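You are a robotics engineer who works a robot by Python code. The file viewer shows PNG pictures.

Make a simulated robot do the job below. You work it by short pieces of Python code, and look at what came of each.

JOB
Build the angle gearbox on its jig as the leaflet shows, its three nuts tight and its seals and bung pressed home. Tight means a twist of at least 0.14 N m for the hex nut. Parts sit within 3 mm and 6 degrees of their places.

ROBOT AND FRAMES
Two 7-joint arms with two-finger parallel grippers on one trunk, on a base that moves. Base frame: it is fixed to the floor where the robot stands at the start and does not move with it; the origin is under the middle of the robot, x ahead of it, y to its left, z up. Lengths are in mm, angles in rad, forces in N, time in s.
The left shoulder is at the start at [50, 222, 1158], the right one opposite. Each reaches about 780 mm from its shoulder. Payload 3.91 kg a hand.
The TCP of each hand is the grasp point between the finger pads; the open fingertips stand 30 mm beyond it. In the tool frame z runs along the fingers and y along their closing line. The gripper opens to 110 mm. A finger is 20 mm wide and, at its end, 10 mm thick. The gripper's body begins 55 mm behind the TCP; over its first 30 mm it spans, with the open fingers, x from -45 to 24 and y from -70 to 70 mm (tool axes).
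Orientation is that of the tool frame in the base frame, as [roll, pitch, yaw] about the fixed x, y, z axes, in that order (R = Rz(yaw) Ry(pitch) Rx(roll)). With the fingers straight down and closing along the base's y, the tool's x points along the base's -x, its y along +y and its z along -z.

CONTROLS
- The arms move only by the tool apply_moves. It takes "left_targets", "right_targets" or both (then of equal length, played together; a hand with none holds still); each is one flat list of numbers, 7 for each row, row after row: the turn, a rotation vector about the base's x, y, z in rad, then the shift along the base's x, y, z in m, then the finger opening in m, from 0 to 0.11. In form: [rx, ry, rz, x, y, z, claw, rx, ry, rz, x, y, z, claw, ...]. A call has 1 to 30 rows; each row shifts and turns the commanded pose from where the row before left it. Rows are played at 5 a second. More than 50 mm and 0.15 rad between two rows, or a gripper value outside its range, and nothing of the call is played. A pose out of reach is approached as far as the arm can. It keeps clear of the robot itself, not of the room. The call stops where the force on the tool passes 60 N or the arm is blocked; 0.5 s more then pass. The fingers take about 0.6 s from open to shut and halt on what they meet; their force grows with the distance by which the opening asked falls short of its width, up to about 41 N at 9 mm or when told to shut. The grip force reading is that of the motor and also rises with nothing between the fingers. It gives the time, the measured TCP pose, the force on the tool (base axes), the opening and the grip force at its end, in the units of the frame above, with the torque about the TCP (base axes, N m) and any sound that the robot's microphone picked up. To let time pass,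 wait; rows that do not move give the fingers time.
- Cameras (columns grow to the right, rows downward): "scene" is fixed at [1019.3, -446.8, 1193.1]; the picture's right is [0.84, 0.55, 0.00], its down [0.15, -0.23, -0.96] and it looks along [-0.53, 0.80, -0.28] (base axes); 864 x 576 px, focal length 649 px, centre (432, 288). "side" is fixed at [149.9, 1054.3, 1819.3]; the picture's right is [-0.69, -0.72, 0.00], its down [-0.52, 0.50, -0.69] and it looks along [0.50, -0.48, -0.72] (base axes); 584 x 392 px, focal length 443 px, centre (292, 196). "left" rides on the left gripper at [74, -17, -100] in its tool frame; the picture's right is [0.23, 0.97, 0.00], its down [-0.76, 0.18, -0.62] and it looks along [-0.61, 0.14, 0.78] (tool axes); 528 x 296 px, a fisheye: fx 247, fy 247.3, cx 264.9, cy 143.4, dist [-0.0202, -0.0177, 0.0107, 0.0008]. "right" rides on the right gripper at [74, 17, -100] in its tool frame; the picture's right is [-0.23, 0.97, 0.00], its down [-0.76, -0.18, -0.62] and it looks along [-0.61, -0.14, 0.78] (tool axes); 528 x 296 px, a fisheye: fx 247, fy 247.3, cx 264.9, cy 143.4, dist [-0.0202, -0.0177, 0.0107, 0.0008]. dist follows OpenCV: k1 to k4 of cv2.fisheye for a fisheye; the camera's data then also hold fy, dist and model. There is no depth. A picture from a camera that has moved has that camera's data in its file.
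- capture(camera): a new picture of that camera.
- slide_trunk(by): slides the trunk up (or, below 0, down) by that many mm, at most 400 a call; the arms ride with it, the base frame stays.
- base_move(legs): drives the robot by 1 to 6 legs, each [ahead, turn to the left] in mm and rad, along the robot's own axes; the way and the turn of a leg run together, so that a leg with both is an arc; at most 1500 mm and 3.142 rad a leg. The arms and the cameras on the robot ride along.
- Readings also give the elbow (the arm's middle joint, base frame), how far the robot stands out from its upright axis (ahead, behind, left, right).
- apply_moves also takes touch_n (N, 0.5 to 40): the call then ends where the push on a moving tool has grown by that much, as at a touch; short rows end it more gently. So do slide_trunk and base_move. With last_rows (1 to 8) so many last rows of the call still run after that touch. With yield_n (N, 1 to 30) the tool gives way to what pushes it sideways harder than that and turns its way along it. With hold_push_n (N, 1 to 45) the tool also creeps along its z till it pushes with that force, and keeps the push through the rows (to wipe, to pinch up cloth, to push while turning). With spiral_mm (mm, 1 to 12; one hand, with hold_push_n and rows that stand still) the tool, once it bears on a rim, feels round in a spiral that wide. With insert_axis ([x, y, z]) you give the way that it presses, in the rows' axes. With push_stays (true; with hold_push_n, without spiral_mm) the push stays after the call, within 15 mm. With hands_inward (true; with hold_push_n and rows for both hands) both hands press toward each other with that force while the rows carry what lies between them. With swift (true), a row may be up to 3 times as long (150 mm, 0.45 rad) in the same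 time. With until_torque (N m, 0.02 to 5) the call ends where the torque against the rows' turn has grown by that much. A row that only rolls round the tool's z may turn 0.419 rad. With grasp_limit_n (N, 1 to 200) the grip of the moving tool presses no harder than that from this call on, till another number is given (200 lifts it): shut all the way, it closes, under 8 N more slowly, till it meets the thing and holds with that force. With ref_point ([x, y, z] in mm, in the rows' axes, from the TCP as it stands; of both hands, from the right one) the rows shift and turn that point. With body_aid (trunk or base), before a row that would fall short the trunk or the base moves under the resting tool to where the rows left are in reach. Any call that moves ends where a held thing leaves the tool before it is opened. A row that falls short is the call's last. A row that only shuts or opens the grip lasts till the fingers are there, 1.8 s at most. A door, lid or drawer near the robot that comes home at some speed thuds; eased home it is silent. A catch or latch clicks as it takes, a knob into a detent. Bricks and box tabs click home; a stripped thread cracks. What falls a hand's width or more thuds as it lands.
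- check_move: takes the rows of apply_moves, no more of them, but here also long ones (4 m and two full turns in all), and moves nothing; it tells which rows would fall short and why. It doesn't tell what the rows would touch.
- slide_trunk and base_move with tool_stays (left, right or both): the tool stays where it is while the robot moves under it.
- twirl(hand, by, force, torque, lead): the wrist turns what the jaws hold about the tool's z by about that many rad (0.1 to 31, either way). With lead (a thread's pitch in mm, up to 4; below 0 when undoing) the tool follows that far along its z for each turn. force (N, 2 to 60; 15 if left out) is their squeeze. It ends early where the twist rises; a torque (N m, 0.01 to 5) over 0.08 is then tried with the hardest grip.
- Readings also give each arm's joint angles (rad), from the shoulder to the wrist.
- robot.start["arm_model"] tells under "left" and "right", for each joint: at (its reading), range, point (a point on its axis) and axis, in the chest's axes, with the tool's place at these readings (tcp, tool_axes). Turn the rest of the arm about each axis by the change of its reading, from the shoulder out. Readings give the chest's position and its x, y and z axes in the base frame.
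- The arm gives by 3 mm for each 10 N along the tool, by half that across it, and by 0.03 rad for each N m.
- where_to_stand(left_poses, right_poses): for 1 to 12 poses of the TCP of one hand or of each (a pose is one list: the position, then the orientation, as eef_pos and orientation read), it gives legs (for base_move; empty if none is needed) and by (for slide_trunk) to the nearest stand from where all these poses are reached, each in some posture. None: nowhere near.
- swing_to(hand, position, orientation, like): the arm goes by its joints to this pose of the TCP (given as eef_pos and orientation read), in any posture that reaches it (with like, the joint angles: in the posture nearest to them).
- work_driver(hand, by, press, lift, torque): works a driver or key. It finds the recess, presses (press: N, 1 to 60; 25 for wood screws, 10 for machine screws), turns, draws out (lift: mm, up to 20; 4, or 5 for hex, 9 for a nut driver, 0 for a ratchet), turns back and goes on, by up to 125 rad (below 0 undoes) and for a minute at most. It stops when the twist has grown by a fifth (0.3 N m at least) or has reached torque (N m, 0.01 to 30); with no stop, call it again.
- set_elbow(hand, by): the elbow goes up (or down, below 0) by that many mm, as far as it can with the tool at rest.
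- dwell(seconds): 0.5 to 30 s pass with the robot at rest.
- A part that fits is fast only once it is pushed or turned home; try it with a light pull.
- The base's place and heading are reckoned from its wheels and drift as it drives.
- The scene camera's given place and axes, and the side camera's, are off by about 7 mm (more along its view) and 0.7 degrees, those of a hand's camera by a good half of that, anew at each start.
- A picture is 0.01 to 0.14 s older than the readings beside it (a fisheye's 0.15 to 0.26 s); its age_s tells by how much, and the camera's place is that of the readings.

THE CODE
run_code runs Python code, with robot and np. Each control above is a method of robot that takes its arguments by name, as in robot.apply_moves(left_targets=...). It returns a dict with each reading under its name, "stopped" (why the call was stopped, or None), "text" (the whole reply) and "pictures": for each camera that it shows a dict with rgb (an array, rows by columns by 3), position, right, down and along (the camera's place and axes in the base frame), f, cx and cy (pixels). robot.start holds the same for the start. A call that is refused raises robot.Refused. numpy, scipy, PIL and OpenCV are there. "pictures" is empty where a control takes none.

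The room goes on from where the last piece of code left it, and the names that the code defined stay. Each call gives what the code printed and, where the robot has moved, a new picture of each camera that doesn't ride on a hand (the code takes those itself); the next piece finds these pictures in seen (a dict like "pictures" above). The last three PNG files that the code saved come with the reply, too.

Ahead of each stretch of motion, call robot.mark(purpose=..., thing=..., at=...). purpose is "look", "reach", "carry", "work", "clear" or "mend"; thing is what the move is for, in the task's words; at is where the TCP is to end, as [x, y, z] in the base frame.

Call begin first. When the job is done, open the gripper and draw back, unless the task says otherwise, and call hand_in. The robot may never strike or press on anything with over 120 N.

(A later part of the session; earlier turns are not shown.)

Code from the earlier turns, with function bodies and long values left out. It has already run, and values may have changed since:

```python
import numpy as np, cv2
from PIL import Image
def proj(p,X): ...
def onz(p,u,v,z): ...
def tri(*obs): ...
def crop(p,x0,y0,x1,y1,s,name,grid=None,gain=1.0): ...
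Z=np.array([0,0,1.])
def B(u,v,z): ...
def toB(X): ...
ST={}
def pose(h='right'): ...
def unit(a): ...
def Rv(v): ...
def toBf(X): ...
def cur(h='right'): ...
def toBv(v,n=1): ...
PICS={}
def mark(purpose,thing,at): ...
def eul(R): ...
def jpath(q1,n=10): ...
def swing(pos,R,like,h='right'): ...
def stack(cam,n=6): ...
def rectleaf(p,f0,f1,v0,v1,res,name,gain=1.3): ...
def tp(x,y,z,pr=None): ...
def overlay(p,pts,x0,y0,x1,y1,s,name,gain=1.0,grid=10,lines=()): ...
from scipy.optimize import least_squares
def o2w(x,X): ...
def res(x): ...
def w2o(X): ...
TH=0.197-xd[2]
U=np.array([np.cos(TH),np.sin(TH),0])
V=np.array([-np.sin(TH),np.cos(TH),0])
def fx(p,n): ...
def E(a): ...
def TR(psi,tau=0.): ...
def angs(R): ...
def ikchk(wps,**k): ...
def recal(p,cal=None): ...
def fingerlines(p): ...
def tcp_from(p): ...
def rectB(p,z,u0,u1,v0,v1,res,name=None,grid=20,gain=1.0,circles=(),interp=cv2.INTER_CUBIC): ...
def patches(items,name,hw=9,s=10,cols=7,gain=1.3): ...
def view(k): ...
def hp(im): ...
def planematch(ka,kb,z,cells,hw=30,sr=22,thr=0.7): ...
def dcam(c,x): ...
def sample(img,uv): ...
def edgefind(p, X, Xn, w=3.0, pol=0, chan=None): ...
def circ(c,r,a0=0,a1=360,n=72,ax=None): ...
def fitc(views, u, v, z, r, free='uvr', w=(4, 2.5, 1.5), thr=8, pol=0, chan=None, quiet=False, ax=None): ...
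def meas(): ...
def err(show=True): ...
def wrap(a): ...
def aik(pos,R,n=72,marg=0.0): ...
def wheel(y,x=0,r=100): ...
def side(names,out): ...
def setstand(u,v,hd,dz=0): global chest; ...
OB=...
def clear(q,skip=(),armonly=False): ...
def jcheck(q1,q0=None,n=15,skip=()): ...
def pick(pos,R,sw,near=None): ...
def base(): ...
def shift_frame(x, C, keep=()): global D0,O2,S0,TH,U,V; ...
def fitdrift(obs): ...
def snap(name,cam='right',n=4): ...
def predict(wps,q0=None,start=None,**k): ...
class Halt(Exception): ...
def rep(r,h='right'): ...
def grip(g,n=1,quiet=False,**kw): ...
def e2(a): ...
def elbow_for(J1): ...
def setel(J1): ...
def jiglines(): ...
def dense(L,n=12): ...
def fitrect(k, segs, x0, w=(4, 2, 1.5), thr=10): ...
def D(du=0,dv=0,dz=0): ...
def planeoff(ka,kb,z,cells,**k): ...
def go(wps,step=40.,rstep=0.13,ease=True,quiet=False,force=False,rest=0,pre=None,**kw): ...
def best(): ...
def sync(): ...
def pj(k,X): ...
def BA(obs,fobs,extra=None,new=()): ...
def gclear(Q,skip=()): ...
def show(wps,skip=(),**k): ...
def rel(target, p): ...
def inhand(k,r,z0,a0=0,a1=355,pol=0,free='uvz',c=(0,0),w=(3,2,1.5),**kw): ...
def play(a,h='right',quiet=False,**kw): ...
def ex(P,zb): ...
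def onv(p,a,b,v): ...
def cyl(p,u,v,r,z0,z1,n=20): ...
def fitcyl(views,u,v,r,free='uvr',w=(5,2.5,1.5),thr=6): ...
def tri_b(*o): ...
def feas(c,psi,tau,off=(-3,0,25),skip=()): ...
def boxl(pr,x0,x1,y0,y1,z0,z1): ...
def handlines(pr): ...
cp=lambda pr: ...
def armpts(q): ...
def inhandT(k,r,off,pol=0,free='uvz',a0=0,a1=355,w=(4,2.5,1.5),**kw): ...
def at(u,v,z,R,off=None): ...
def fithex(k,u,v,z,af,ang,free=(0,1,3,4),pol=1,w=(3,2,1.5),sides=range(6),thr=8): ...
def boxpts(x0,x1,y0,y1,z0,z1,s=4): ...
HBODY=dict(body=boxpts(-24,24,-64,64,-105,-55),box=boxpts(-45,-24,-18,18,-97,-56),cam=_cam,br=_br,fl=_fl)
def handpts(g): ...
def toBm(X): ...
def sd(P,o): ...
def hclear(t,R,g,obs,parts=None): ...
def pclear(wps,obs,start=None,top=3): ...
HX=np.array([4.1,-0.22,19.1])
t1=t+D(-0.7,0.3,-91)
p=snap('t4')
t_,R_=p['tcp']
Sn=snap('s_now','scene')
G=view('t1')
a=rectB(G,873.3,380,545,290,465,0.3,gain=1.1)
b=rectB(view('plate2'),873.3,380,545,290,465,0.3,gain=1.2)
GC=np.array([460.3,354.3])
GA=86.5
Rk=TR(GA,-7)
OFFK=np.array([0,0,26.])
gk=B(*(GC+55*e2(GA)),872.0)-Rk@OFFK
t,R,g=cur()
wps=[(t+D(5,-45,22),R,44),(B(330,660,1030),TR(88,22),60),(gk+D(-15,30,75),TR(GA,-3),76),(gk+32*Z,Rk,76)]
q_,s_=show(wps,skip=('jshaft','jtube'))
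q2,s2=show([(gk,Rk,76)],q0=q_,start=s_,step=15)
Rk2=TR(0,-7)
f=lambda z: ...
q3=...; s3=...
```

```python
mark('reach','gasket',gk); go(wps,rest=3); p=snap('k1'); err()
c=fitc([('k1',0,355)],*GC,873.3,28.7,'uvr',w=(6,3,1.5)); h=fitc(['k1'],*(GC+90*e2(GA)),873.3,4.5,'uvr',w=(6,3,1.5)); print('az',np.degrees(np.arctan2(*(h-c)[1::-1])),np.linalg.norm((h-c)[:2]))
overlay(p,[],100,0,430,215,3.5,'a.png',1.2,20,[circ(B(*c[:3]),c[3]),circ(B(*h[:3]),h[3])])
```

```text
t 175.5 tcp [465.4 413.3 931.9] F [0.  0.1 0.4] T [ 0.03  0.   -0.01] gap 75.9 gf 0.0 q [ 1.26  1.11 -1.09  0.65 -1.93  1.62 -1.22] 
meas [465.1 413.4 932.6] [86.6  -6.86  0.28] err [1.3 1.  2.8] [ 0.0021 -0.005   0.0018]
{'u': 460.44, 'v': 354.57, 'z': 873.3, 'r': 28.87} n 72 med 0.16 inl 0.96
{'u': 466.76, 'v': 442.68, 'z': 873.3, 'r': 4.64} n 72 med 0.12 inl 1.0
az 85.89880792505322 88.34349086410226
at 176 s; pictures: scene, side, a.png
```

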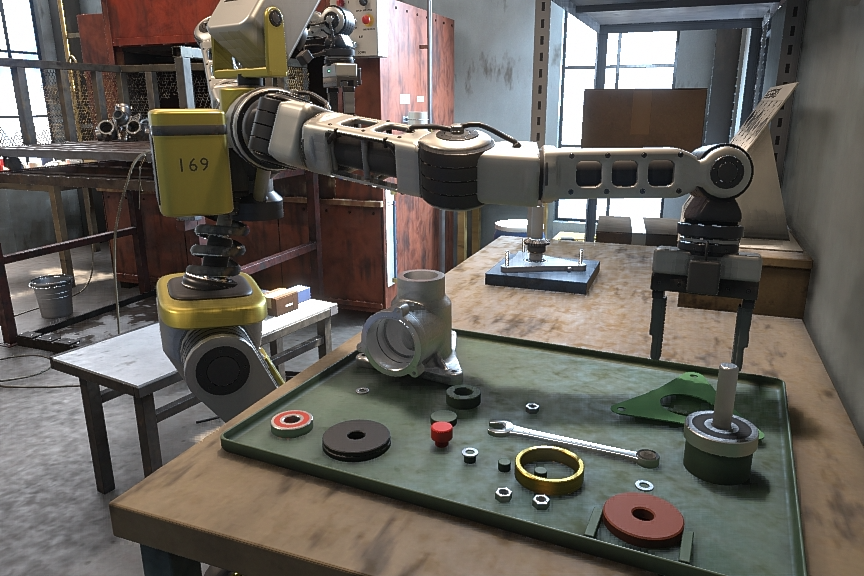

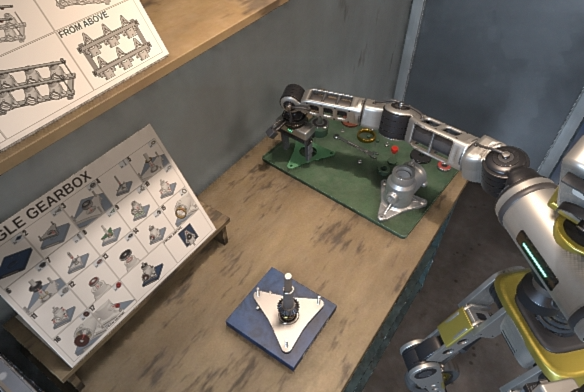

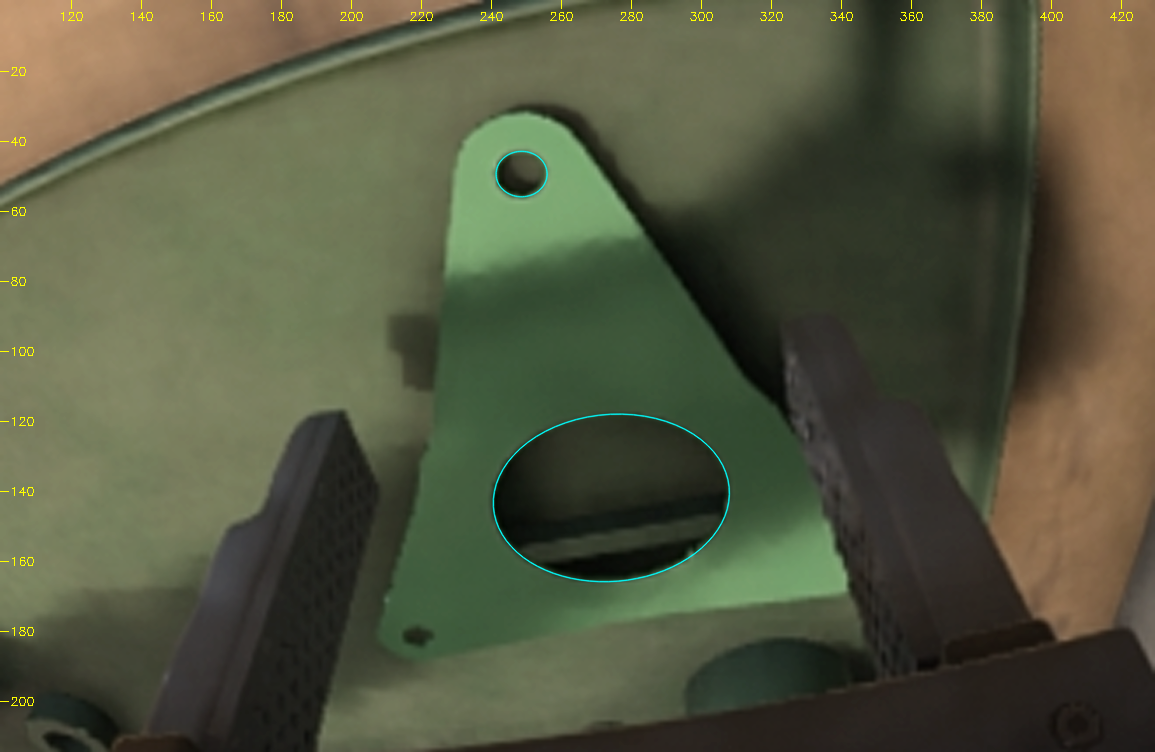

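```python
GC=np.array([460.4,354.6]); GA=85.9; Rk=TR(GA,-7); gk=B(*(GC+55*e2(GA)),872.3)-Rk@OFFK+D(-1,-0.5,-1.8)
go([(gk,Rk,72)],step=11,rest=1); err(); grip(0); p=snap('k2')
def gask(k):
    p=view(k); t,R=p['tcp']; e=R[:,0].copy(); e[2]=0; e=unit(e); c0=t+R@OFFK-55*e+Z; z=c0[2]
    c=fitc([k],*toBf(c0),28.85,'uvz',w=(7,4,2,1.5)); h=fitc([k],*toBf(c0+88.4*e),4.6,'uv',w=(8,4,2,1.5)); print('az',np.degrees(np.arctan2(*(h-c)[1::-1])).round(2),np.linalg.norm((h-c)[:2]).round(1),'tool',(R.T@(B(*c[:3])-t)).round(1),(R.T@(B(*h[:3])-t)).round(1)); return c,h
gask('k2')
mark('carry','gasket',B(226,879,927)); go([(gk+25*Z,Rk)],step=10,rest=2); p=snap('k3'); c,h=gask('k3')
overlay(p,[],100,0,430,215,2.5,'a.png',1.2,20,[circ(B(*c[:3]),c[3]),circ(B(*h[:3]),h[3])]); Sn=snap('s_now','scene'); crop(Sn,600,330,780,440,4,'b.png',20,1.2); side(['a.png','b.png'],'c.png')
```

```text
t 176.7 tcp [464.9 413.8 896.2] F [ 0.3 -0.2 -0.5] T [ 0.01 -0.02 -0.03] gap 73.0 gf 0.0 q [ 1.19  1.08 -1.09  0.6  -1.9   1.54 -1.22] 
meas [464.7 411.9 896.6] [86.02 -6.89  0.22] err [ 1.1 -0.2  0.3] [ 0.0016 -0.0039  0.0021]
t 177.7 tcp [464.7 413.7 896.1] F [ 0.6  0.6 -0.3] T [ 0.01 -0.    0.  ] gap 39.8 gf 41.0 q [ 1.19  1.08 -1.09  0.6  -1.9   1.54 -1.22] 
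{'u': 455.94, 'v': 347.04, 'z': 860.71, 'r': 28.85} n 24 med 0.43 inl 0.67
{'u': 467.64, 'v': 437.51, 'z': 871.26, 'r': 4.6} n 20 med 0.28 inl 0.9
az 82.63 91.2 tool [-60.4  -3.5  42.9] [28.7  1.9 21.5]
t 179.0 tcp [466.  409.7 919.1] F [ -4.2  -1.6 -18.2] T [-0.2  -0.36 -0.07] gap 39.9 gf 41.1 q [ 1.24  1.11 -1.1   0.66 -1.92  1.6  -1.2 ] 
{'u': 457.13, 'v': 342.19, 'z': 882.53, 'r': 28.85} n 27 med 0.48 inl 0.59
{'u': 467.39, 'v': 435.85, 'z': 895.22, 'r': 4.6} n 16 med 0.21 inl 0.88
az 83.75 94.2 tool [-62.   -4.1  45.7] [29.8 -0.6 21.2]
at 179 s; pictures: scene, side, c.png
```

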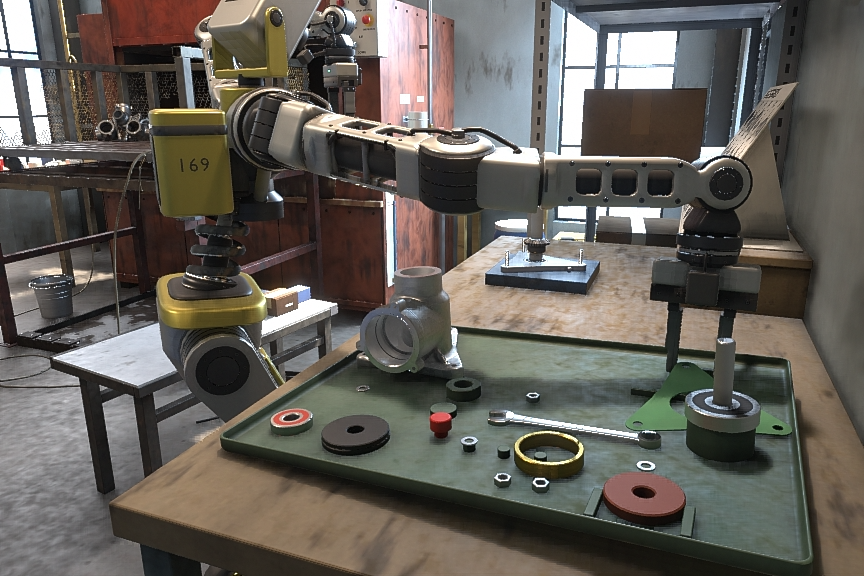

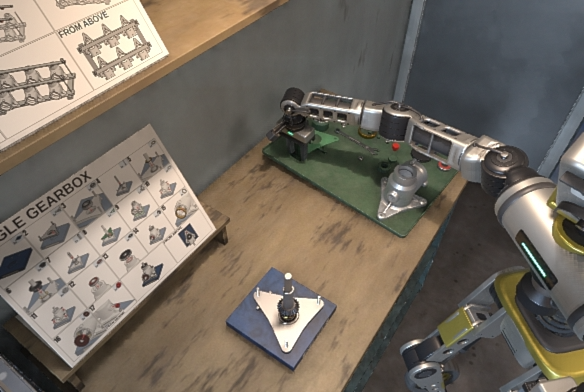

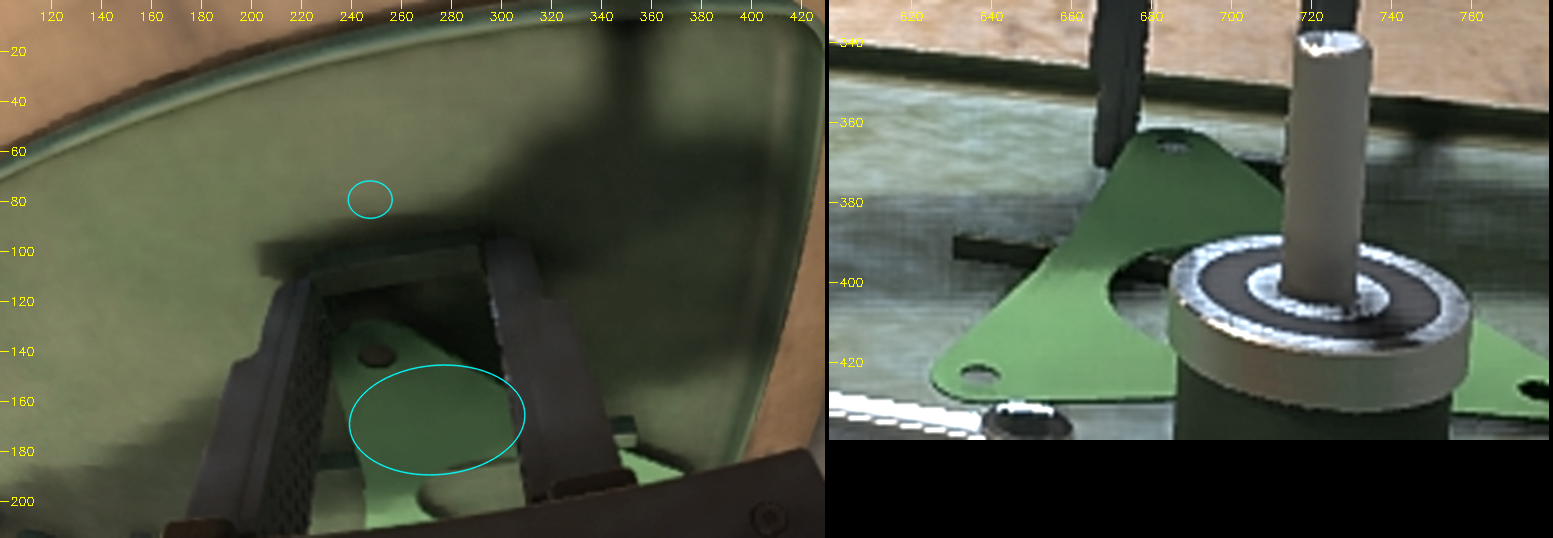

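```python
mark('mend','tray',gk); go([(gk+3*Z,Rk)],step=3); go([(gk,Rk)],step=1.2,ease=False,rest=1); grip(56)
go([(gk+D(0,-25,55),Rk)],step=16,rest=3); p=snap('k4'); Sn=snap('s_k4','scene'); Dn=snap('d_k4','side')
crop(p,100,0,430,215,3.5,'a.png',20,1.3); crop(Sn,590,340,800,490,5,'b.png',20,1.3)
```

```text
t 181.4 tcp [466.6 412.5 898.5] F [ -1.3  -2.  -16.8] T [-0.09  0.06  0.07] gap 39.8 gf 41.0 q [ 1.2   1.08 -1.1   0.61 -1.9   1.56 -1.21] 
t 182.3 tcp [464.7 414.2 897.3] F [ -0.2  -1.  -13.3] T [-0.12  0.11  0.05] gap 39.8 gf 41.2 q [ 1.2   1.08 -1.1   0.61 -1.9   1.55 -1.22] 
t 184.0 tcp [463.4 411.9 896.6] F [ 0.3 -0.2  0.3] T [-0.02 -0.03 -0.01] gap 55.8 gf 0.2 q [ 1.18  1.09 -1.09  0.62 -1.9   1.54 -1.21] 
t 185.7 tcp [462.5 387.8 950.4] F [0.2 0.3 0.3] T [0.02 0.03 0.02] gap 55.8 gf 0.0 q [ 1.29  1.17 -1.09  0.68 -1.93  1.66 -1.24]
at 186 s; pictures: scene, side, a.png, b.png
```

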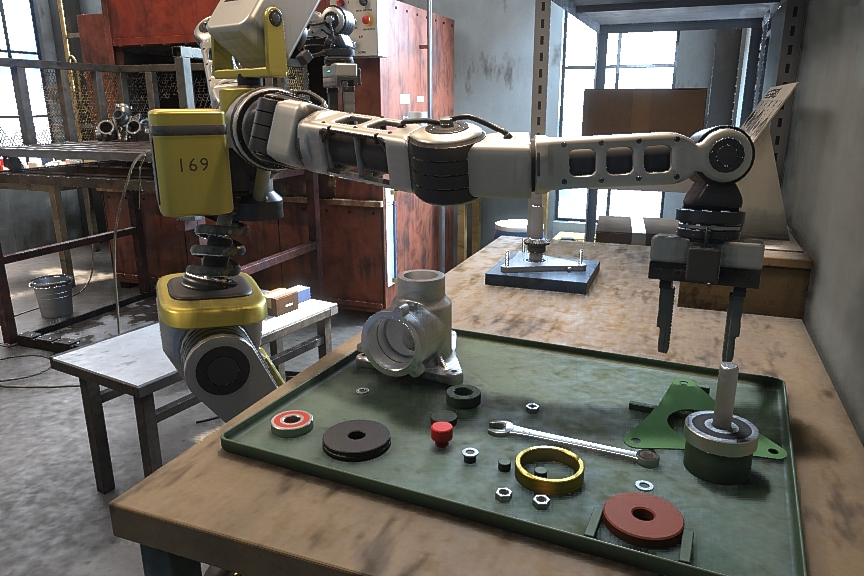

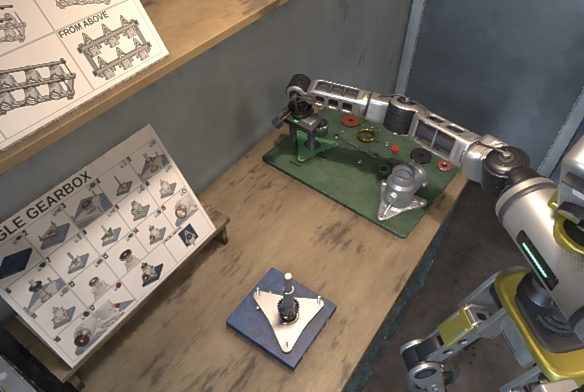

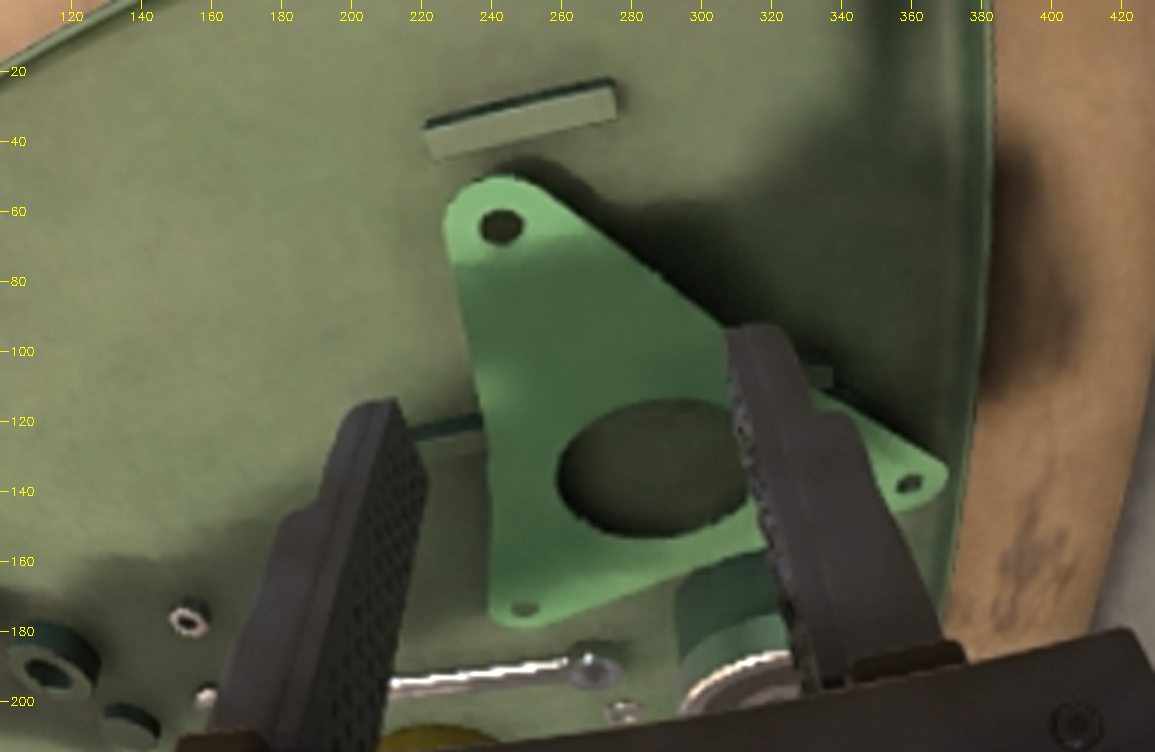

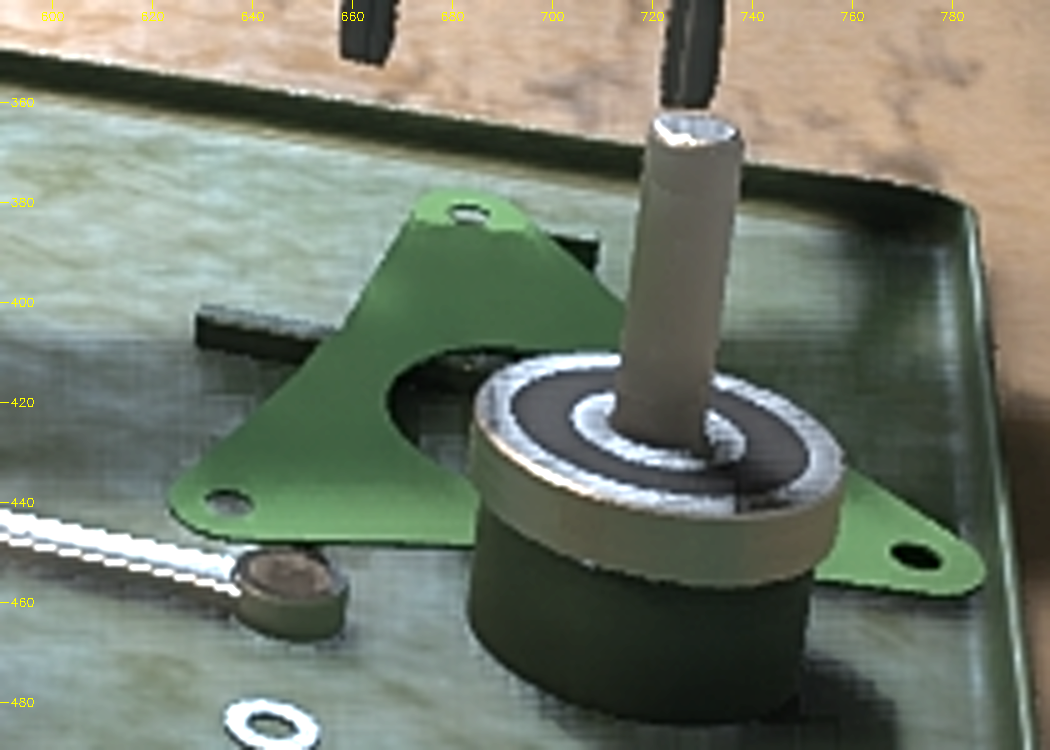

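```python
p=view('k4'); Sn=view('s_k4')
hs=[]
for nm,a,b in(('A',(242.7,64.3),(683,382.3)),('B',(249.3,173.3),(635,440)),('C',(359,137.5),(772.3,450.5))):
    X,e=tri((p,*a),(Sn,*b)); hs.append(toBf(X)); print(nm,toB(X),e)
hs=np.array(hs); n=unit(np.cross(hs[1]-hs[0],hs[2]-hs[0])); n*=np.sign(n[2]); ex_=unit(hs[0]-(hs[1]+hs[2])/2); print('normal',n,'apex dir',ex_,np.degrees(np.arctan2(ex_[1],ex_[0])),[np.linalg.norm(hs[i]-hs[i-1]).round(1) for i in range(3)])
print('tray check',[toB(tri((p,*a),(Sn,*b))[0]) for a,b in(((153.3,177),(531.9,405.3)),((277.5,202.5),(644.3,484.5)))])
print('rail',[toB(onz(Sn,*q,871.8)) for q in((628.5,403),(629.5,400.3),(655,405.5))],[toB(onz(p,*q,871.8)) for q in((219,125.5),(219,131),(337,104),(337,110))])
cg=hs[0]-88.4*ex_; print('centre',cg)
def rectP(p,c,e1,e2_,hw,res,name,gain=1.3,pts=()):
    s=np.arange(hw,-hw,-res); A,Bq=np.meshgrid(s,s,indexing='ij'); X=c+A[...,None]*e1+Bq[...,None]*e2_
    uv=proj(p,X.reshape(-1,3)).reshape(*A.shape,2).astype(np.float32); im=np.clip(cv2.remap(p['rgb'],uv[...,0],uv[...,1],cv2.INTER_CUBIC)*gain,0,255).astype(np.uint8).copy()
    for x in range(-int(hw)//20*20+20,int(hw),20):
        Y=int((hw-x)/res); cv2.putText(im,str(x),(2,Y+4),0,0.4,(255,255,0),1); cv2.putText(im,str(x),(Y-10,14),0,0.4,(255,255,0),1); cv2.line(im,(30,Y),(38,Y),(255,255,0),1); cv2.line(im,(Y,16),(Y,24),(255,255,0),1)
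    for L in pts: cv2.polylines(im,[(((hw-np.array(L))[:,::-1]/res)*16).astype(np.int32)],False,(0,255,255),1,cv2.LINE_AA,4)
    Image.fromarray(im).save(name)
W=lambda a:a[0]*U+a[1]*V+a[2]*Z
hc=[28.85*e2(a) for a in range(0,361,10)]
rectP(p,B(*cg),W(ex_),W(np.cross(n,ex_)),105,0.3,'a.png',pts=[hc]); rectP(view('k1'),B(460.44,354.57,873.3),E(85.9),E(175.9),105,0.3,'b.png',pts=[hc]); side(['a.png','b.png'],'c.png')
```

```text
A [454.9 402.1 879.4] [0.4, 0.4]
B [412.6 266.3 866. ] [0.4, 0.4]
C [539.1 286.6 868.8] [0.7, 0.7]
normal [-0.00658665 -0.09612549  0.99534743] apex dir [-0.16423166  0.9819571   0.09374553] 99.49480069090436 [np.float64(143.4), np.float64(142.9), np.float64(128.1)]
tray check [array([298.8, 298.7, 869.8]), array([426.6, 189.3, 864.1])]
rail [array([399.7, 338.7, 871.8]), array([400.1, 346.2, 871.8]), array([427.8, 342.7, 871.8])] [array([411.8, 347.9, 871.8]), array([409. , 341.7, 871.8]), array([518.3, 339.2, 871.8]), array([517.6, 332.4, 871.8])]
centre [469.38605835 315.30671301 871.11289515]
at 186 s; pictures: c.png
```

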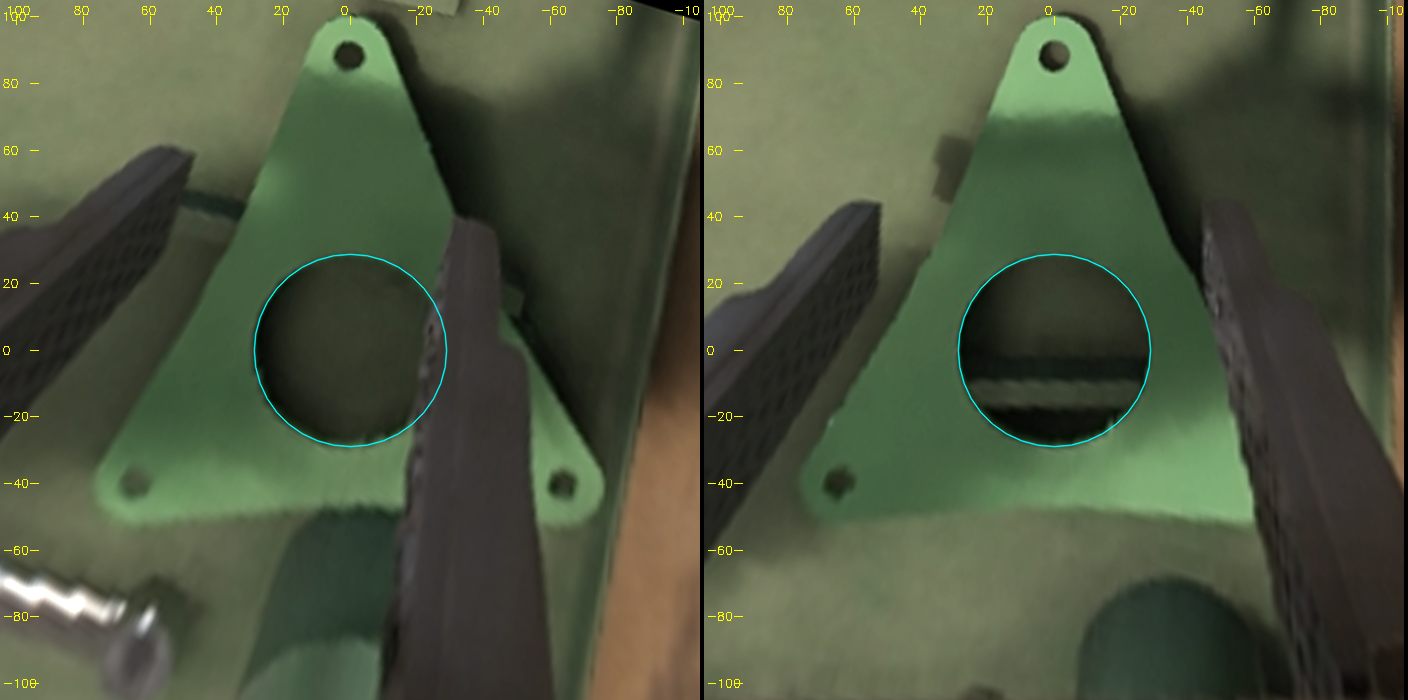

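```python
Gc=B(*cg); GR=np.stack([W(ex_),W(np.cross(n,ex_)),W(n)],1)
def Rloc(psi,tau):
    t=np.radians(tau); e=np.r_[e2(psi),0]; z=-Z*np.cos(t)+e*np.sin(t); x=e*np.cos(t)+Z*np.sin(t); return np.stack([x,np.cross(z,x),z],1)
RL=Rloc(59-90,30); corner=np.r_[37*e2(59)-2.6*e2(-31),-5.0]; tl=corner-RL@np.array([-10,0,30.])
Rk=GR@RL; gk=Gc+GR@tl; print(toB(gk),angs(Rk))
t,R,g=cur(); wps=[(gk+D(0,10,55),TR(72,18),36),(gk+25*Z,Rk,28)]
obs={k:OB[k] for k in('cart','cartb','hous','jshaft','jgear','jtube')}
q_,s_=show(wps); pclear(wps+[(gk,Rk,28)],obs)
def gpose(u,v,z,yaw=0): Rg=Rv([0,0,TH+np.radians(yaw)]); return (B(u,v,z)+Rg@tl,Rg@RL)
q2,s2=show([(gk,Rk,28)],q0=q_,start=s_)
w2=[(gk+35*Z,Rk),gpose(400,480,985,75),gpose(260,760,1075,20),gpose(172,879,1070,0)]
q3,s3=show(w2,q0=q2,start=s2,skip=('jshaft',)); show([gpose(172,879,944)],q0=q3,start=s3,skip=('jshaft','jtube','jgear','jig'))
print(hclear(*gpose(171.5,879,944),17,{k:OB[k] for k in('jshaft','jtube')})[:3])
```

```text
[431.5 318.1 897.2] (np.float64(68.51), np.float64(35.28), np.float64(-1.67))
rows 7 worst 0.1 arm clear (59, 'cart') qend [ 0.76  1.6  -1.2   0.8  -0.6   1.17 -1.47] margin [1.73 0.96 1.37 0.7  1.01 0.37 1.53] maxwd 561 elbow z 1130
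   hand clear (6, 'cart')
[(5.4, 'body', 'cart', [432.0, 318.0, 897.0]), (17.4, 'body', 'cartb', [432.0, 318.0, 897.0]), (25.2, 'f+', 'cartb', [432.0, 318.0, 897.0])]
rows 1 worst 0.0 arm clear (45, 'cart') qend [ 0.73  1.55 -1.24  0.76 -0.53  1.14 -1.52] margin [1.88 1.01 1.33 0.72 2.33 0.87 1.48] maxwd 559 elbow z 1144
   hand clear (2, 'cart')
rows 20 worst 0.3 arm clear (32, 'hous') qend [ 1.75 -0.05 -1.52  0.7  -1.97  1.97  1.96] margin [1.22 0.35 1.05 0.6  0.55 0.03 1.04] maxwd 564 elbow z 1070
   hand clear (5, 'cart')
rows 4 worst 0.1 arm clear (46, 'jshaft') qend [ 1.53 -0.01 -1.59  0.8  -2.04  1.81  2.1 ] margin [1.26 0.37 0.98 0.71 0.83 0.06 0.9 ] maxwd 560 elbow z 1146
   hand clear (186, 'hous')
[(1.5, 'f+', 'jtube'), (5.6, 'f+', 'jshaft'), (6.9, 'body', 'jshaft')]
at 186 s; pictures: none, as the robot has not moved
```

```python
RL=Rloc(59-90,38); corner=np.r_[37*e2(59)-1.5*e2(-31),-5.0]; tl=corner-RL@np.array([-10,0,30.]); Rk=GR@RL; gk=Gc+GR@tl
print(hclear(*gpose(171.5,879,944),17,{k:OB[k] for k in('jshaft','jtube')})[:3],hclear(*gpose(171.5,879,944),25,{k:OB[k] for k in('jshaft','jtube')})[:2])
wps=[(gk+D(-2,15,55),TR(72,25),34),(gk+20*Z,Rk,28)]
pclear(wps+[(gk,Rk,28)],obs); mark('mend','gasket',gk); go(wps,step=25,rstep=0.11,rest=3); p=snap('k5'); err()
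def fitplane(k,c,R3,feats,free=(0,1,5),w=(5,3,1.5),thr=6,show_=True):
    # feats: list of (points Nx2, outward points Nx2) in the part's plane; params: shift xyz (part axes), turn xyz
    p=view(k); x=np.zeros(6)
    def T(x,P): return c+(np.c_[P,np.zeros(len(P))]@Rv(x[3:]).T+x[:3])@R3.T
    for ww in w:
        Es=[edgefind(p,T(x,a),T(x,b),ww) for a,b in feats]
        def res(y):
            z_=x.copy(); z_[list(free)]=y; return np.concatenate([((proj(p,T(z_,a))-e)*n_).sum(1)[st>thr] for (a,b),(e,n_,st) in zip(feats,Es)])
        s=least_squares(res,x[list(free)],loss='cauchy',f_scale=.4,x_scale=np.array([1,1,1,.01,.01,.01])[list(free)]); x[list(free)]=s.x
    if show_: print('plane',k,x[:3].round(2),np.degrees(x[3:]).round(2),len(s.fun),np.median(np.abs(s.fun)).round(2),(np.abs(s.fun)<.6).mean().round(2))
    return c+R3@x[:3],R3@Rv(x[3:]),[T(x,a) for a,b in feats]
def arc(c,r,a0=0,a1=350,n=24): a=np.array([e2(x) for x in np.linspace(a0,a1,n)]); return (np.array(c)+r*a,np.array(c)+(r+1)*a)
def seg(a,b,n=14): a,b=np.array(a,float),np.array(b,float); d=unit(b-a); P=np.linspace(a,b,n); return (P,P+np.array([d[1],-d[0]]))
GF=[arc((0,0),28.85,n=48),arc((88.4,0),4.6,n=12),arc((-39.7,64),4.6,n=12),arc((-39.7,-64),4.6,n=12),seg((88,12.6),(36,32.7)),seg((88,-12.6),(36,-32.7)),seg((24,38.8),(-28,70)),seg((24,-38.8),(-28,-70))]
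fitplane('k1',B(460.44,354.57,873.3),np.stack([E(85.9),E(175.9),Z],1),GF); fitplane('k4',Gc,GR,GF,free=range(6))
c5,R5,L=fitplane('k5',Gc,GR,GF); overlay(p,[],60,0,430,215,3,'a.png',1.2,20,L)
```

```text
[(2.1, 'f+', 'jtube'), (6.2, 'f+', 'jshaft'), (18.2, 'body', 'jshaft')] [(-1.6, 'f+', 'jtube'), (2.5, 'f+', 'jshaft')]
[(5.4, 'body', 'cart', [430.0, 315.0, 896.0]), (8.5, 'body', 'cartb', [430.0, 315.0, 896.0]), (20.9, 'f+', 'cartb', [430.0, 315.0, 896.0])]
t 188.4 tcp [430.5 314.  915.7] F [-0.9 -0.3  0.1] T [-0.   -0.01  0.01] gap 28.6 gf 0.0 q [ 0.75  1.6  -1.34  0.75 -0.28  1.16 -1.66] 
meas [430.  313.3 916.8] [68.33 43.56 -1.49] err [-0.3 -2.   1.1] [ 0.0033 -0.0048 -0.0034]
plane k1 [0.15 0.19 0.  ] [ 0.    0.   -0.19] 120 0.35 0.67
plane k4 [ 2.1  -0.35  2.15] [ 0.17 -0.75 -0.33] 128 0.31 0.8
plane k5 [ 0.28 -0.65  0.  ] [0.   0.   0.09] 99 0.64 0.47
at 188 s; pictures: scene, side, a.png
```

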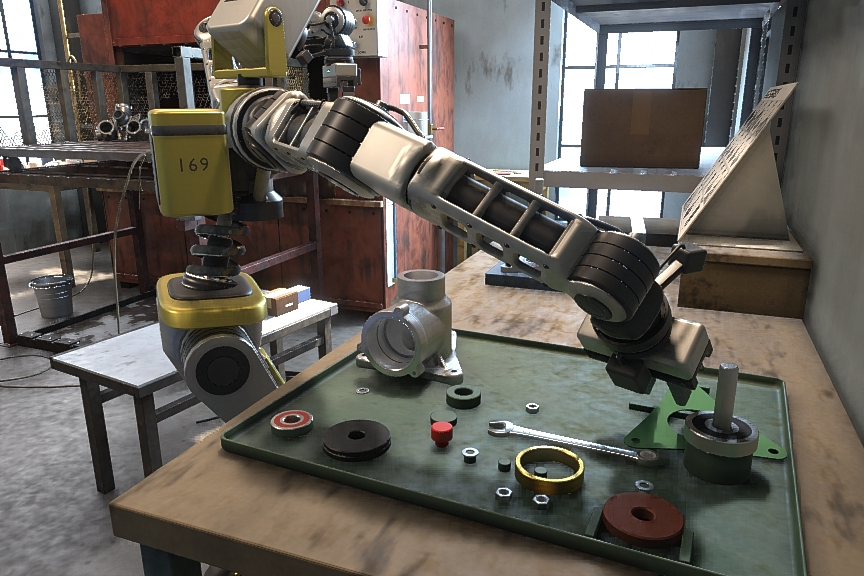

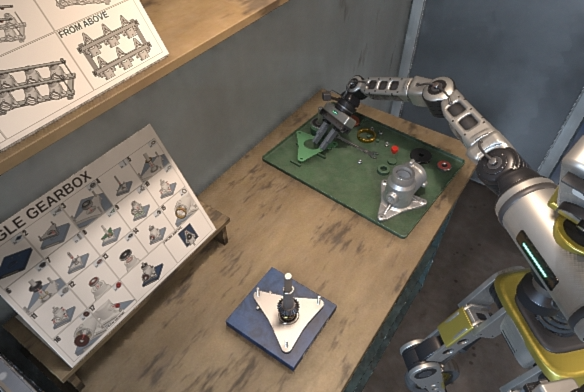

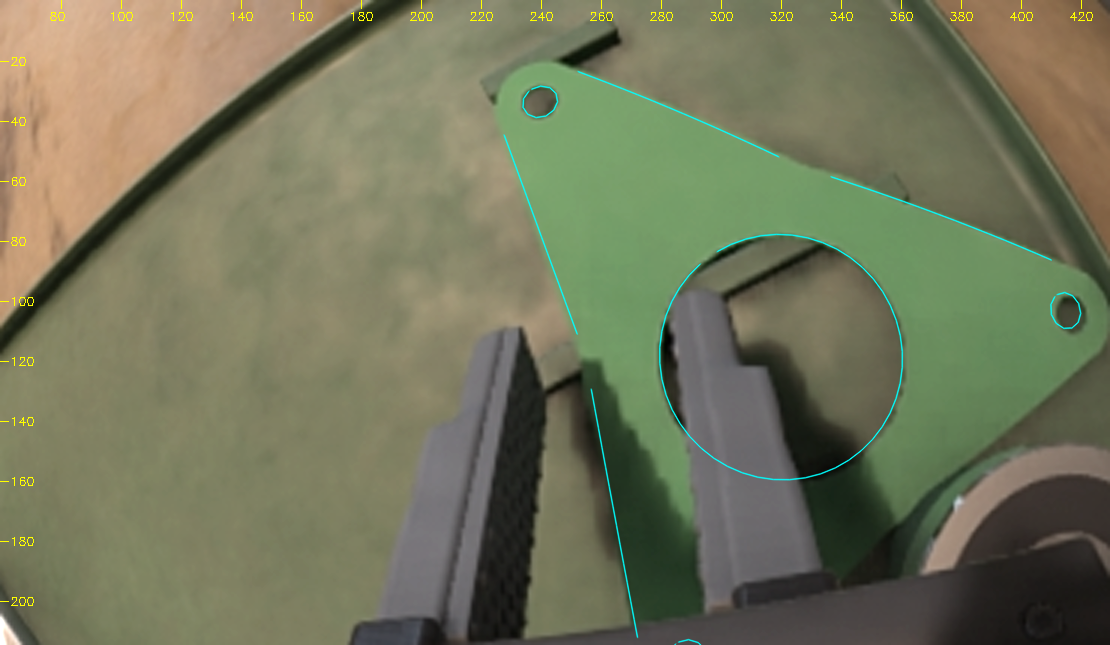

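```python
go([(gk+D(0.5,1.2,0),Rk,28)],step=5,ease=False,touch_n=4); err()
grip(0,grasp_limit_n=20); p=snap('k6')
c6,R6,L=fitplane('k6',Gc,GR,GF,free=range(6)); t,R=p['tcp']; print('corner in gasket',(R6.T@(t+R@np.array([-10,0,30])-c6)).round(1))
overlay(p,[],100,0,470,215,3,'a.png',1.2,20,L)
```

```text
t 190.1 tcp [430.8 317.2 898.6] F [-0.3  0.4  1.3] T [0.01 0.05 0.02] gap 28.6 gf 0.5 q [ 0.73  1.56 -1.36  0.72 -0.24  1.15 -1.69] stopped in row 5 (right hand): the force on the tool changed by as much as was asked; the commanded pose now lies on the row's line, as far along as the tool got
meas [428.7 315.3 899.3] [68.28 43.5  -1.69] err [-2.1 -1.1  0.7] [ 0.0037 -0.0012 -0.0042]
t 191.3 tcp [430.3 316.2 899.5] F [ 0.5 -0.7 -0.2] T [-0.03 -0.   -0.05] gap 15.1 gf 18.0 q [ 0.73  1.56 -1.36  0.72 -0.24  1.14 -1.69] 
plane k6 [-0.33 -0.94  2.14] [-0.69 -0.64  1.05] 115 0.2 0.83
corner in gasket [19.2 32.4 -2.7]
at 191 s; pictures: scene, side, a.png
```

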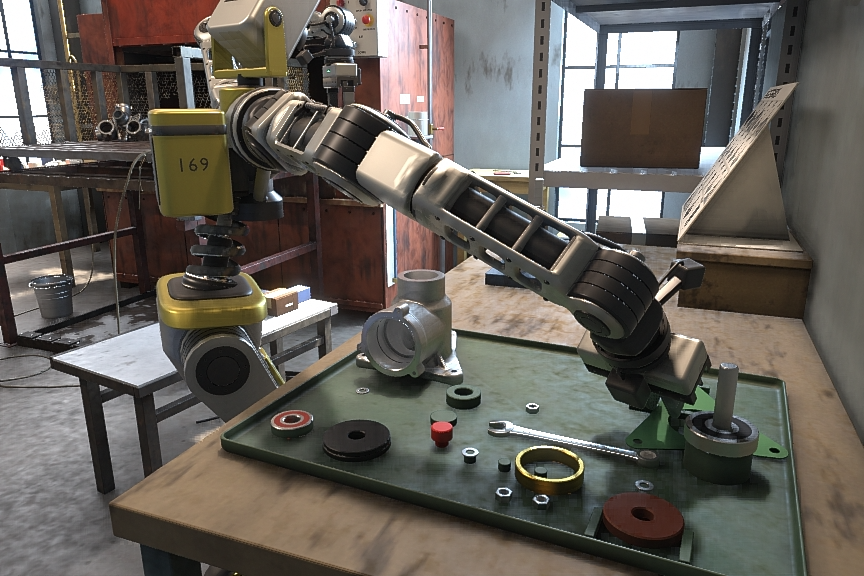

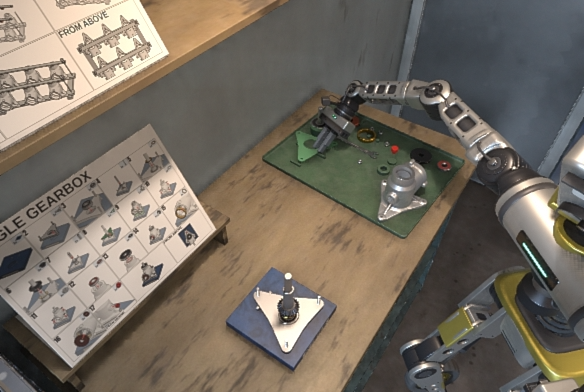

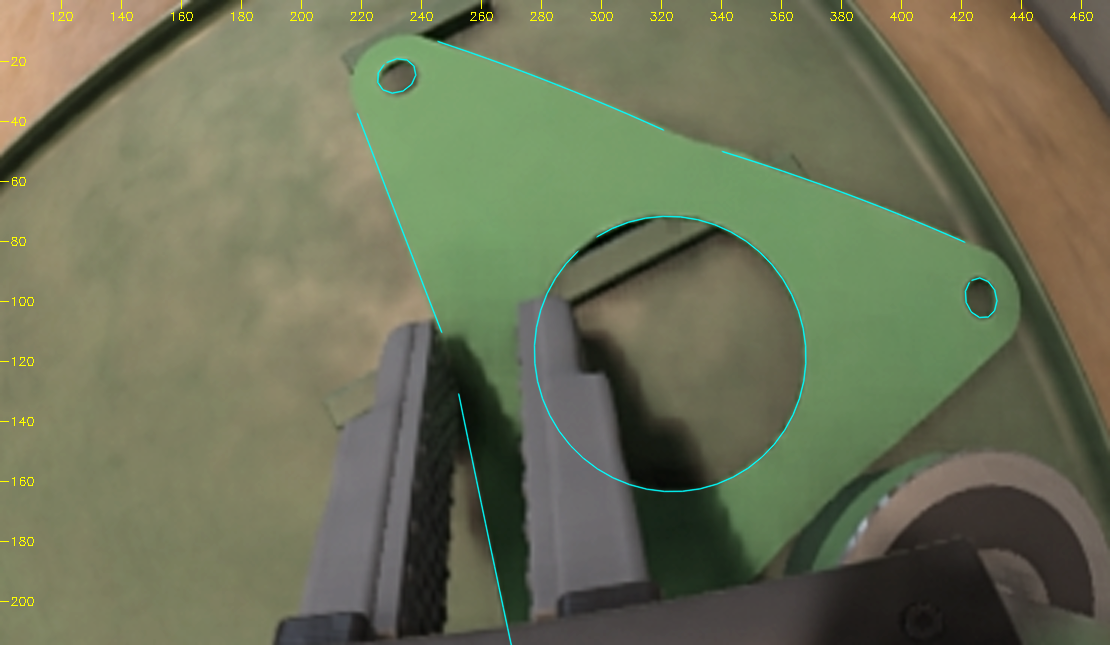

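```python
import inspect
names=[k for k,v in globals().items() if callable(v) and getattr(v,'__module__',None) in (None,'__main__', globals().get('__name__'))]
print(names)
print(OB)
print('tl',tl,'RL',RL)
print('c6',c6,'R6',R6)
pose()
```

```text
['ray', 'proj', 'onz', 'tri', 'crop', 'rect', 'B', 'toB', 'stand_of', 'fk', 'ik', 'upd', 'pose', 'unit', 'Rv', 'lookpose', 'chest', 'ikw', 'wristd', 'mkrows', 'toBf', 'cur', 'chk', 'rep', 'toBv', 'play', 'go', 'snap', 'mark', 'leaf', 'leafclear', 'sols', 'fkw', 'eul', 'jpath', 'swing', 'stack', 'rectleaf', 'tp', 'overlay', 'o2w', 'res', 'w2o', 'fx', '_snap', 'E', 'TR', 'angs', 'ikchk', 'recal', 'fingerlines', 'tcp_from', 'rectB', 'patches', 'view', 'hp', 'planematch', 'dcam', 'BA', 'ex', 'sample', 'edgefind', 'circ', 'fitc', 'meas', 'err', 'wrap', 'aik', 'wheel', 'side', '_chest', 'setstand', 'armpts', 'clear', 'jcheck', 'pick', 'base', 'shift_frame', 'fitdrift', 'predict', 'show', 'grip', 'e2', 'elbow_for', 'setel', 'jiglines', 'dense', 'fitrect', 'D', 'planeoff', 'best', 'sync', 'pj', 'gclear', '_show', 'rel', 'inhand', 'ex0', 'onv', 'cyl', 'fitcyl', 'tri_b', 'feas', 'boxl', 'handlines', 'cp', 'inhandT', 'at', 'fithex', 'boxpts', 'handpts', 'toBm', 'sd', 'hclear', 'pclear', 'f', 'gask', 'rectP', 'W', 'Rloc', 'gpose', 'fitplane', 'arc', 'seg']
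{'hous': (129, 387, 45, 983), 'hside': (130, 335, 45, 960), 'cart': (488, 242, 9, 970), 'cartb': (488, 242, 32, 909), 'jig': (171, 878, 95, 927), 'tray': (0, 0, 3000, 890), 'cup': (220, 291, 20, 877), 'jshaft': (171, 878, 9, 1057), 'jgear': (171.5, 879, 26, 941), 'jtube': (171.5, 879, 12, 1005)}
tl [ 8.69348178 37.94186485 24.79693736] RL [[ 0.67545705 -0.51503807  0.52772488]
 [-0.40585554 -0.8571673  -0.3170891 ]
 [ 0.61566148  0.         -0.78801075]]
c6 [919.76280455 201.18185723 873.23348268] R6 [[-0.34806174 -0.93746811  0.0025617 ]
 [ 0.93164048 -0.34619978 -0.11041618]
 [ 0.1043985  -0.03604506  0.99388214]]
at 191 s; pictures: none, as the robot has not moved
```

```python
print(HBODY.keys(), {k:(v.min(0),v.max(0)) for k,v in HBODY.items()})
print(list(PICS.keys()))
```

```text
dict_keys(['body', 'box', 'cam', 'br', 'fl']) {'body': (array([ -24.,  -64., -105.]), array([ 24.,  64., -55.])), 'box': (array([-45., -18., -97.]), array([-24.,  18., -56.])), 'cam': (array([  64.62407659,    3.46986644, -129.44659173]), array([110.45629796,  39.79972369, -88.44538275])), 'br': (array([  30.,    2., -131.]), array([  86.,   25., -112.])), 'fl': (array([ -37.85255243,  -37.95759616, -190.        ]), array([  38.        ,   37.96312021, -110.        ]))}
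['leaf1', 'leaf2', 's_l2', 'd_l2', 'jig1', 'jig2', 'tray1', 'tray1b', 'S0', 'D0', 'plate1', 's_now', 'mid1', 'plate2', 'plate3', 'plate4', 'plate5', 'pj1', 'pj2', 'd_now', 'pj3', 'pj4', 'pj5', 'pj6', 's_pl', 'b1', 'b2', 'b3', 'b4', 'b5', 'b6', 'b7', 'b8', 's1', 's2', 's3', 's_sh', 's4', 's5', 's6', 's7', 'm1', 'm2', 'm3', 'm4', 'm5', 'm6', 'm7', 'g1', 'g2', 'g3', 'g4', 'g5', 'g6', 'g7', 't1', 't2', 's_t2', 't3', 't4', 'k1', 'k2', 'k3', 'k4', 's_k4', 'd_k4', 'k5', 'k6']
at 191 s; pictures: none, as the robot has not moved
```

```python
p=snap('k7'); 
Image.fromarray(p['rgb']).resize((1056,592),Image.BICUBIC).save('a.png')
s=snap('s_k7','scene'); Image.fromarray(s['rgb']).save('b.png')
err()
t,R=p['tcp']
print('gasket in tool', R.T@(c6-t), R.T@R6)
print(toB(c6), toBv(R6[:,0],3), toBv(R6[:,2],3))
print(toBv(ST['right_wrist_force']))
```

```text
meas [430.7 315.5 900.1] [68.25 43.43 -1.43] err [-0.1 -0.8  1.5] [ 0.0009 -0.005  -0.0046]
gasket in tool [-7.50488101 37.66754445 28.56111271] [[ 0.67305117 -0.42499157  0.60529686]
 [-0.53415673 -0.84538538  0.00038518]
 [ 0.51154541 -0.32358263 -0.79599973]]
[470.4 314.9 873.2] [-0.182  0.978  0.104] [-0.016 -0.109  0.994]
[ 0.5 -0.7 -0.2]
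at 191 s; pictures: a.png, b.png
```

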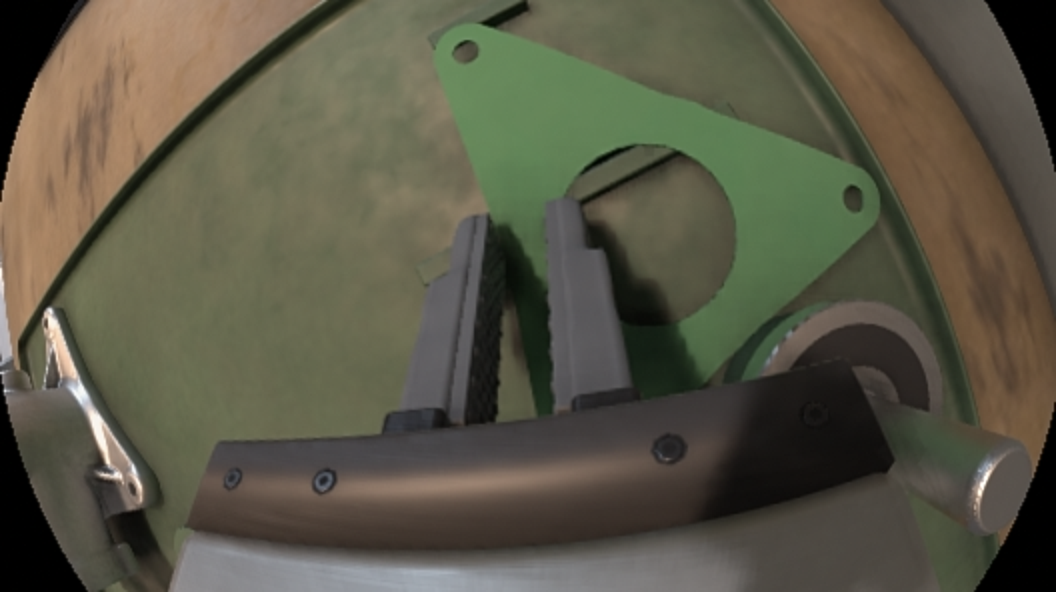

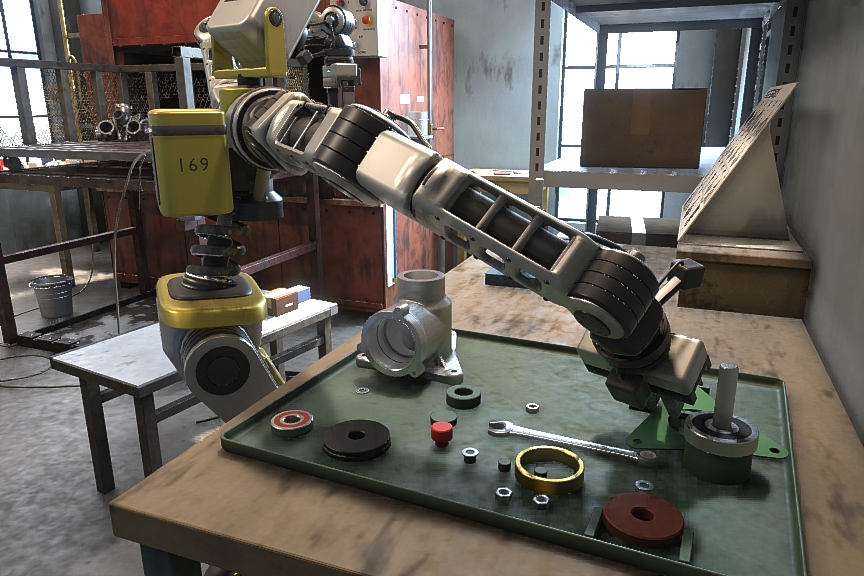

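```python
p0,R0,g0=cur()
p1=p0+Z*9+E(99)*3; p2=p0+Z*18+E(99)*16; p3=p0+Z*40+E(99)*30
mark('carry','green gasket',B(171,879,1090))
r=go([(p1,R0),(p2,R0),(p3,R0)],step=10,rest=3,touch_n=6)
p=snap('k8'); t,R=p['tcp']
t7,R7=view('k7')['tcp']
cg=t+R@(R7.T@(c6-t7)); Rg=R@R7.T@R6
c8,R8,L=fitplane('k8',cg,Rg,GF,free=range(6),w=(8,5,3,1.5))
overlay(p,[],0,0,528,296,2,'a.png',lines=L)
print(toB(c8),toBv(R8[:,0],3),toBv(R8[:,2],3))
print('gasket in tool', R.T@(c8-t), R.T@R8)
```

```text
t 192.4 tcp [430.5 320.5 906.2] F [-0.4  0.2 -0.1] T [ 0.02 -0.    0.  ] gap 0.0 gf 15.1 q [ 0.74  1.58 -1.35  0.76 -0.27  1.13 -1.66] stopped in row 2 (right hand): the held thing left the tool; the commanded pose is now the measured one
plane k8 [-3.52 -0.23 -7.77] [-0.47 -0.33  0.25] 114 0.23 0.86
[471.1 315.6 871.9] [-0.187  0.977  0.107] [-0.023 -0.113  0.993]
gasket in tool [-14.47567126  39.73655189  33.01906117] [[ 0.67456081 -0.43289615  0.59797044]
 [-0.53791799 -0.84299007 -0.00345963]
 [ 0.5055808  -0.31932532 -0.80151069]]
at 192 s; pictures: scene, side, a.png
```

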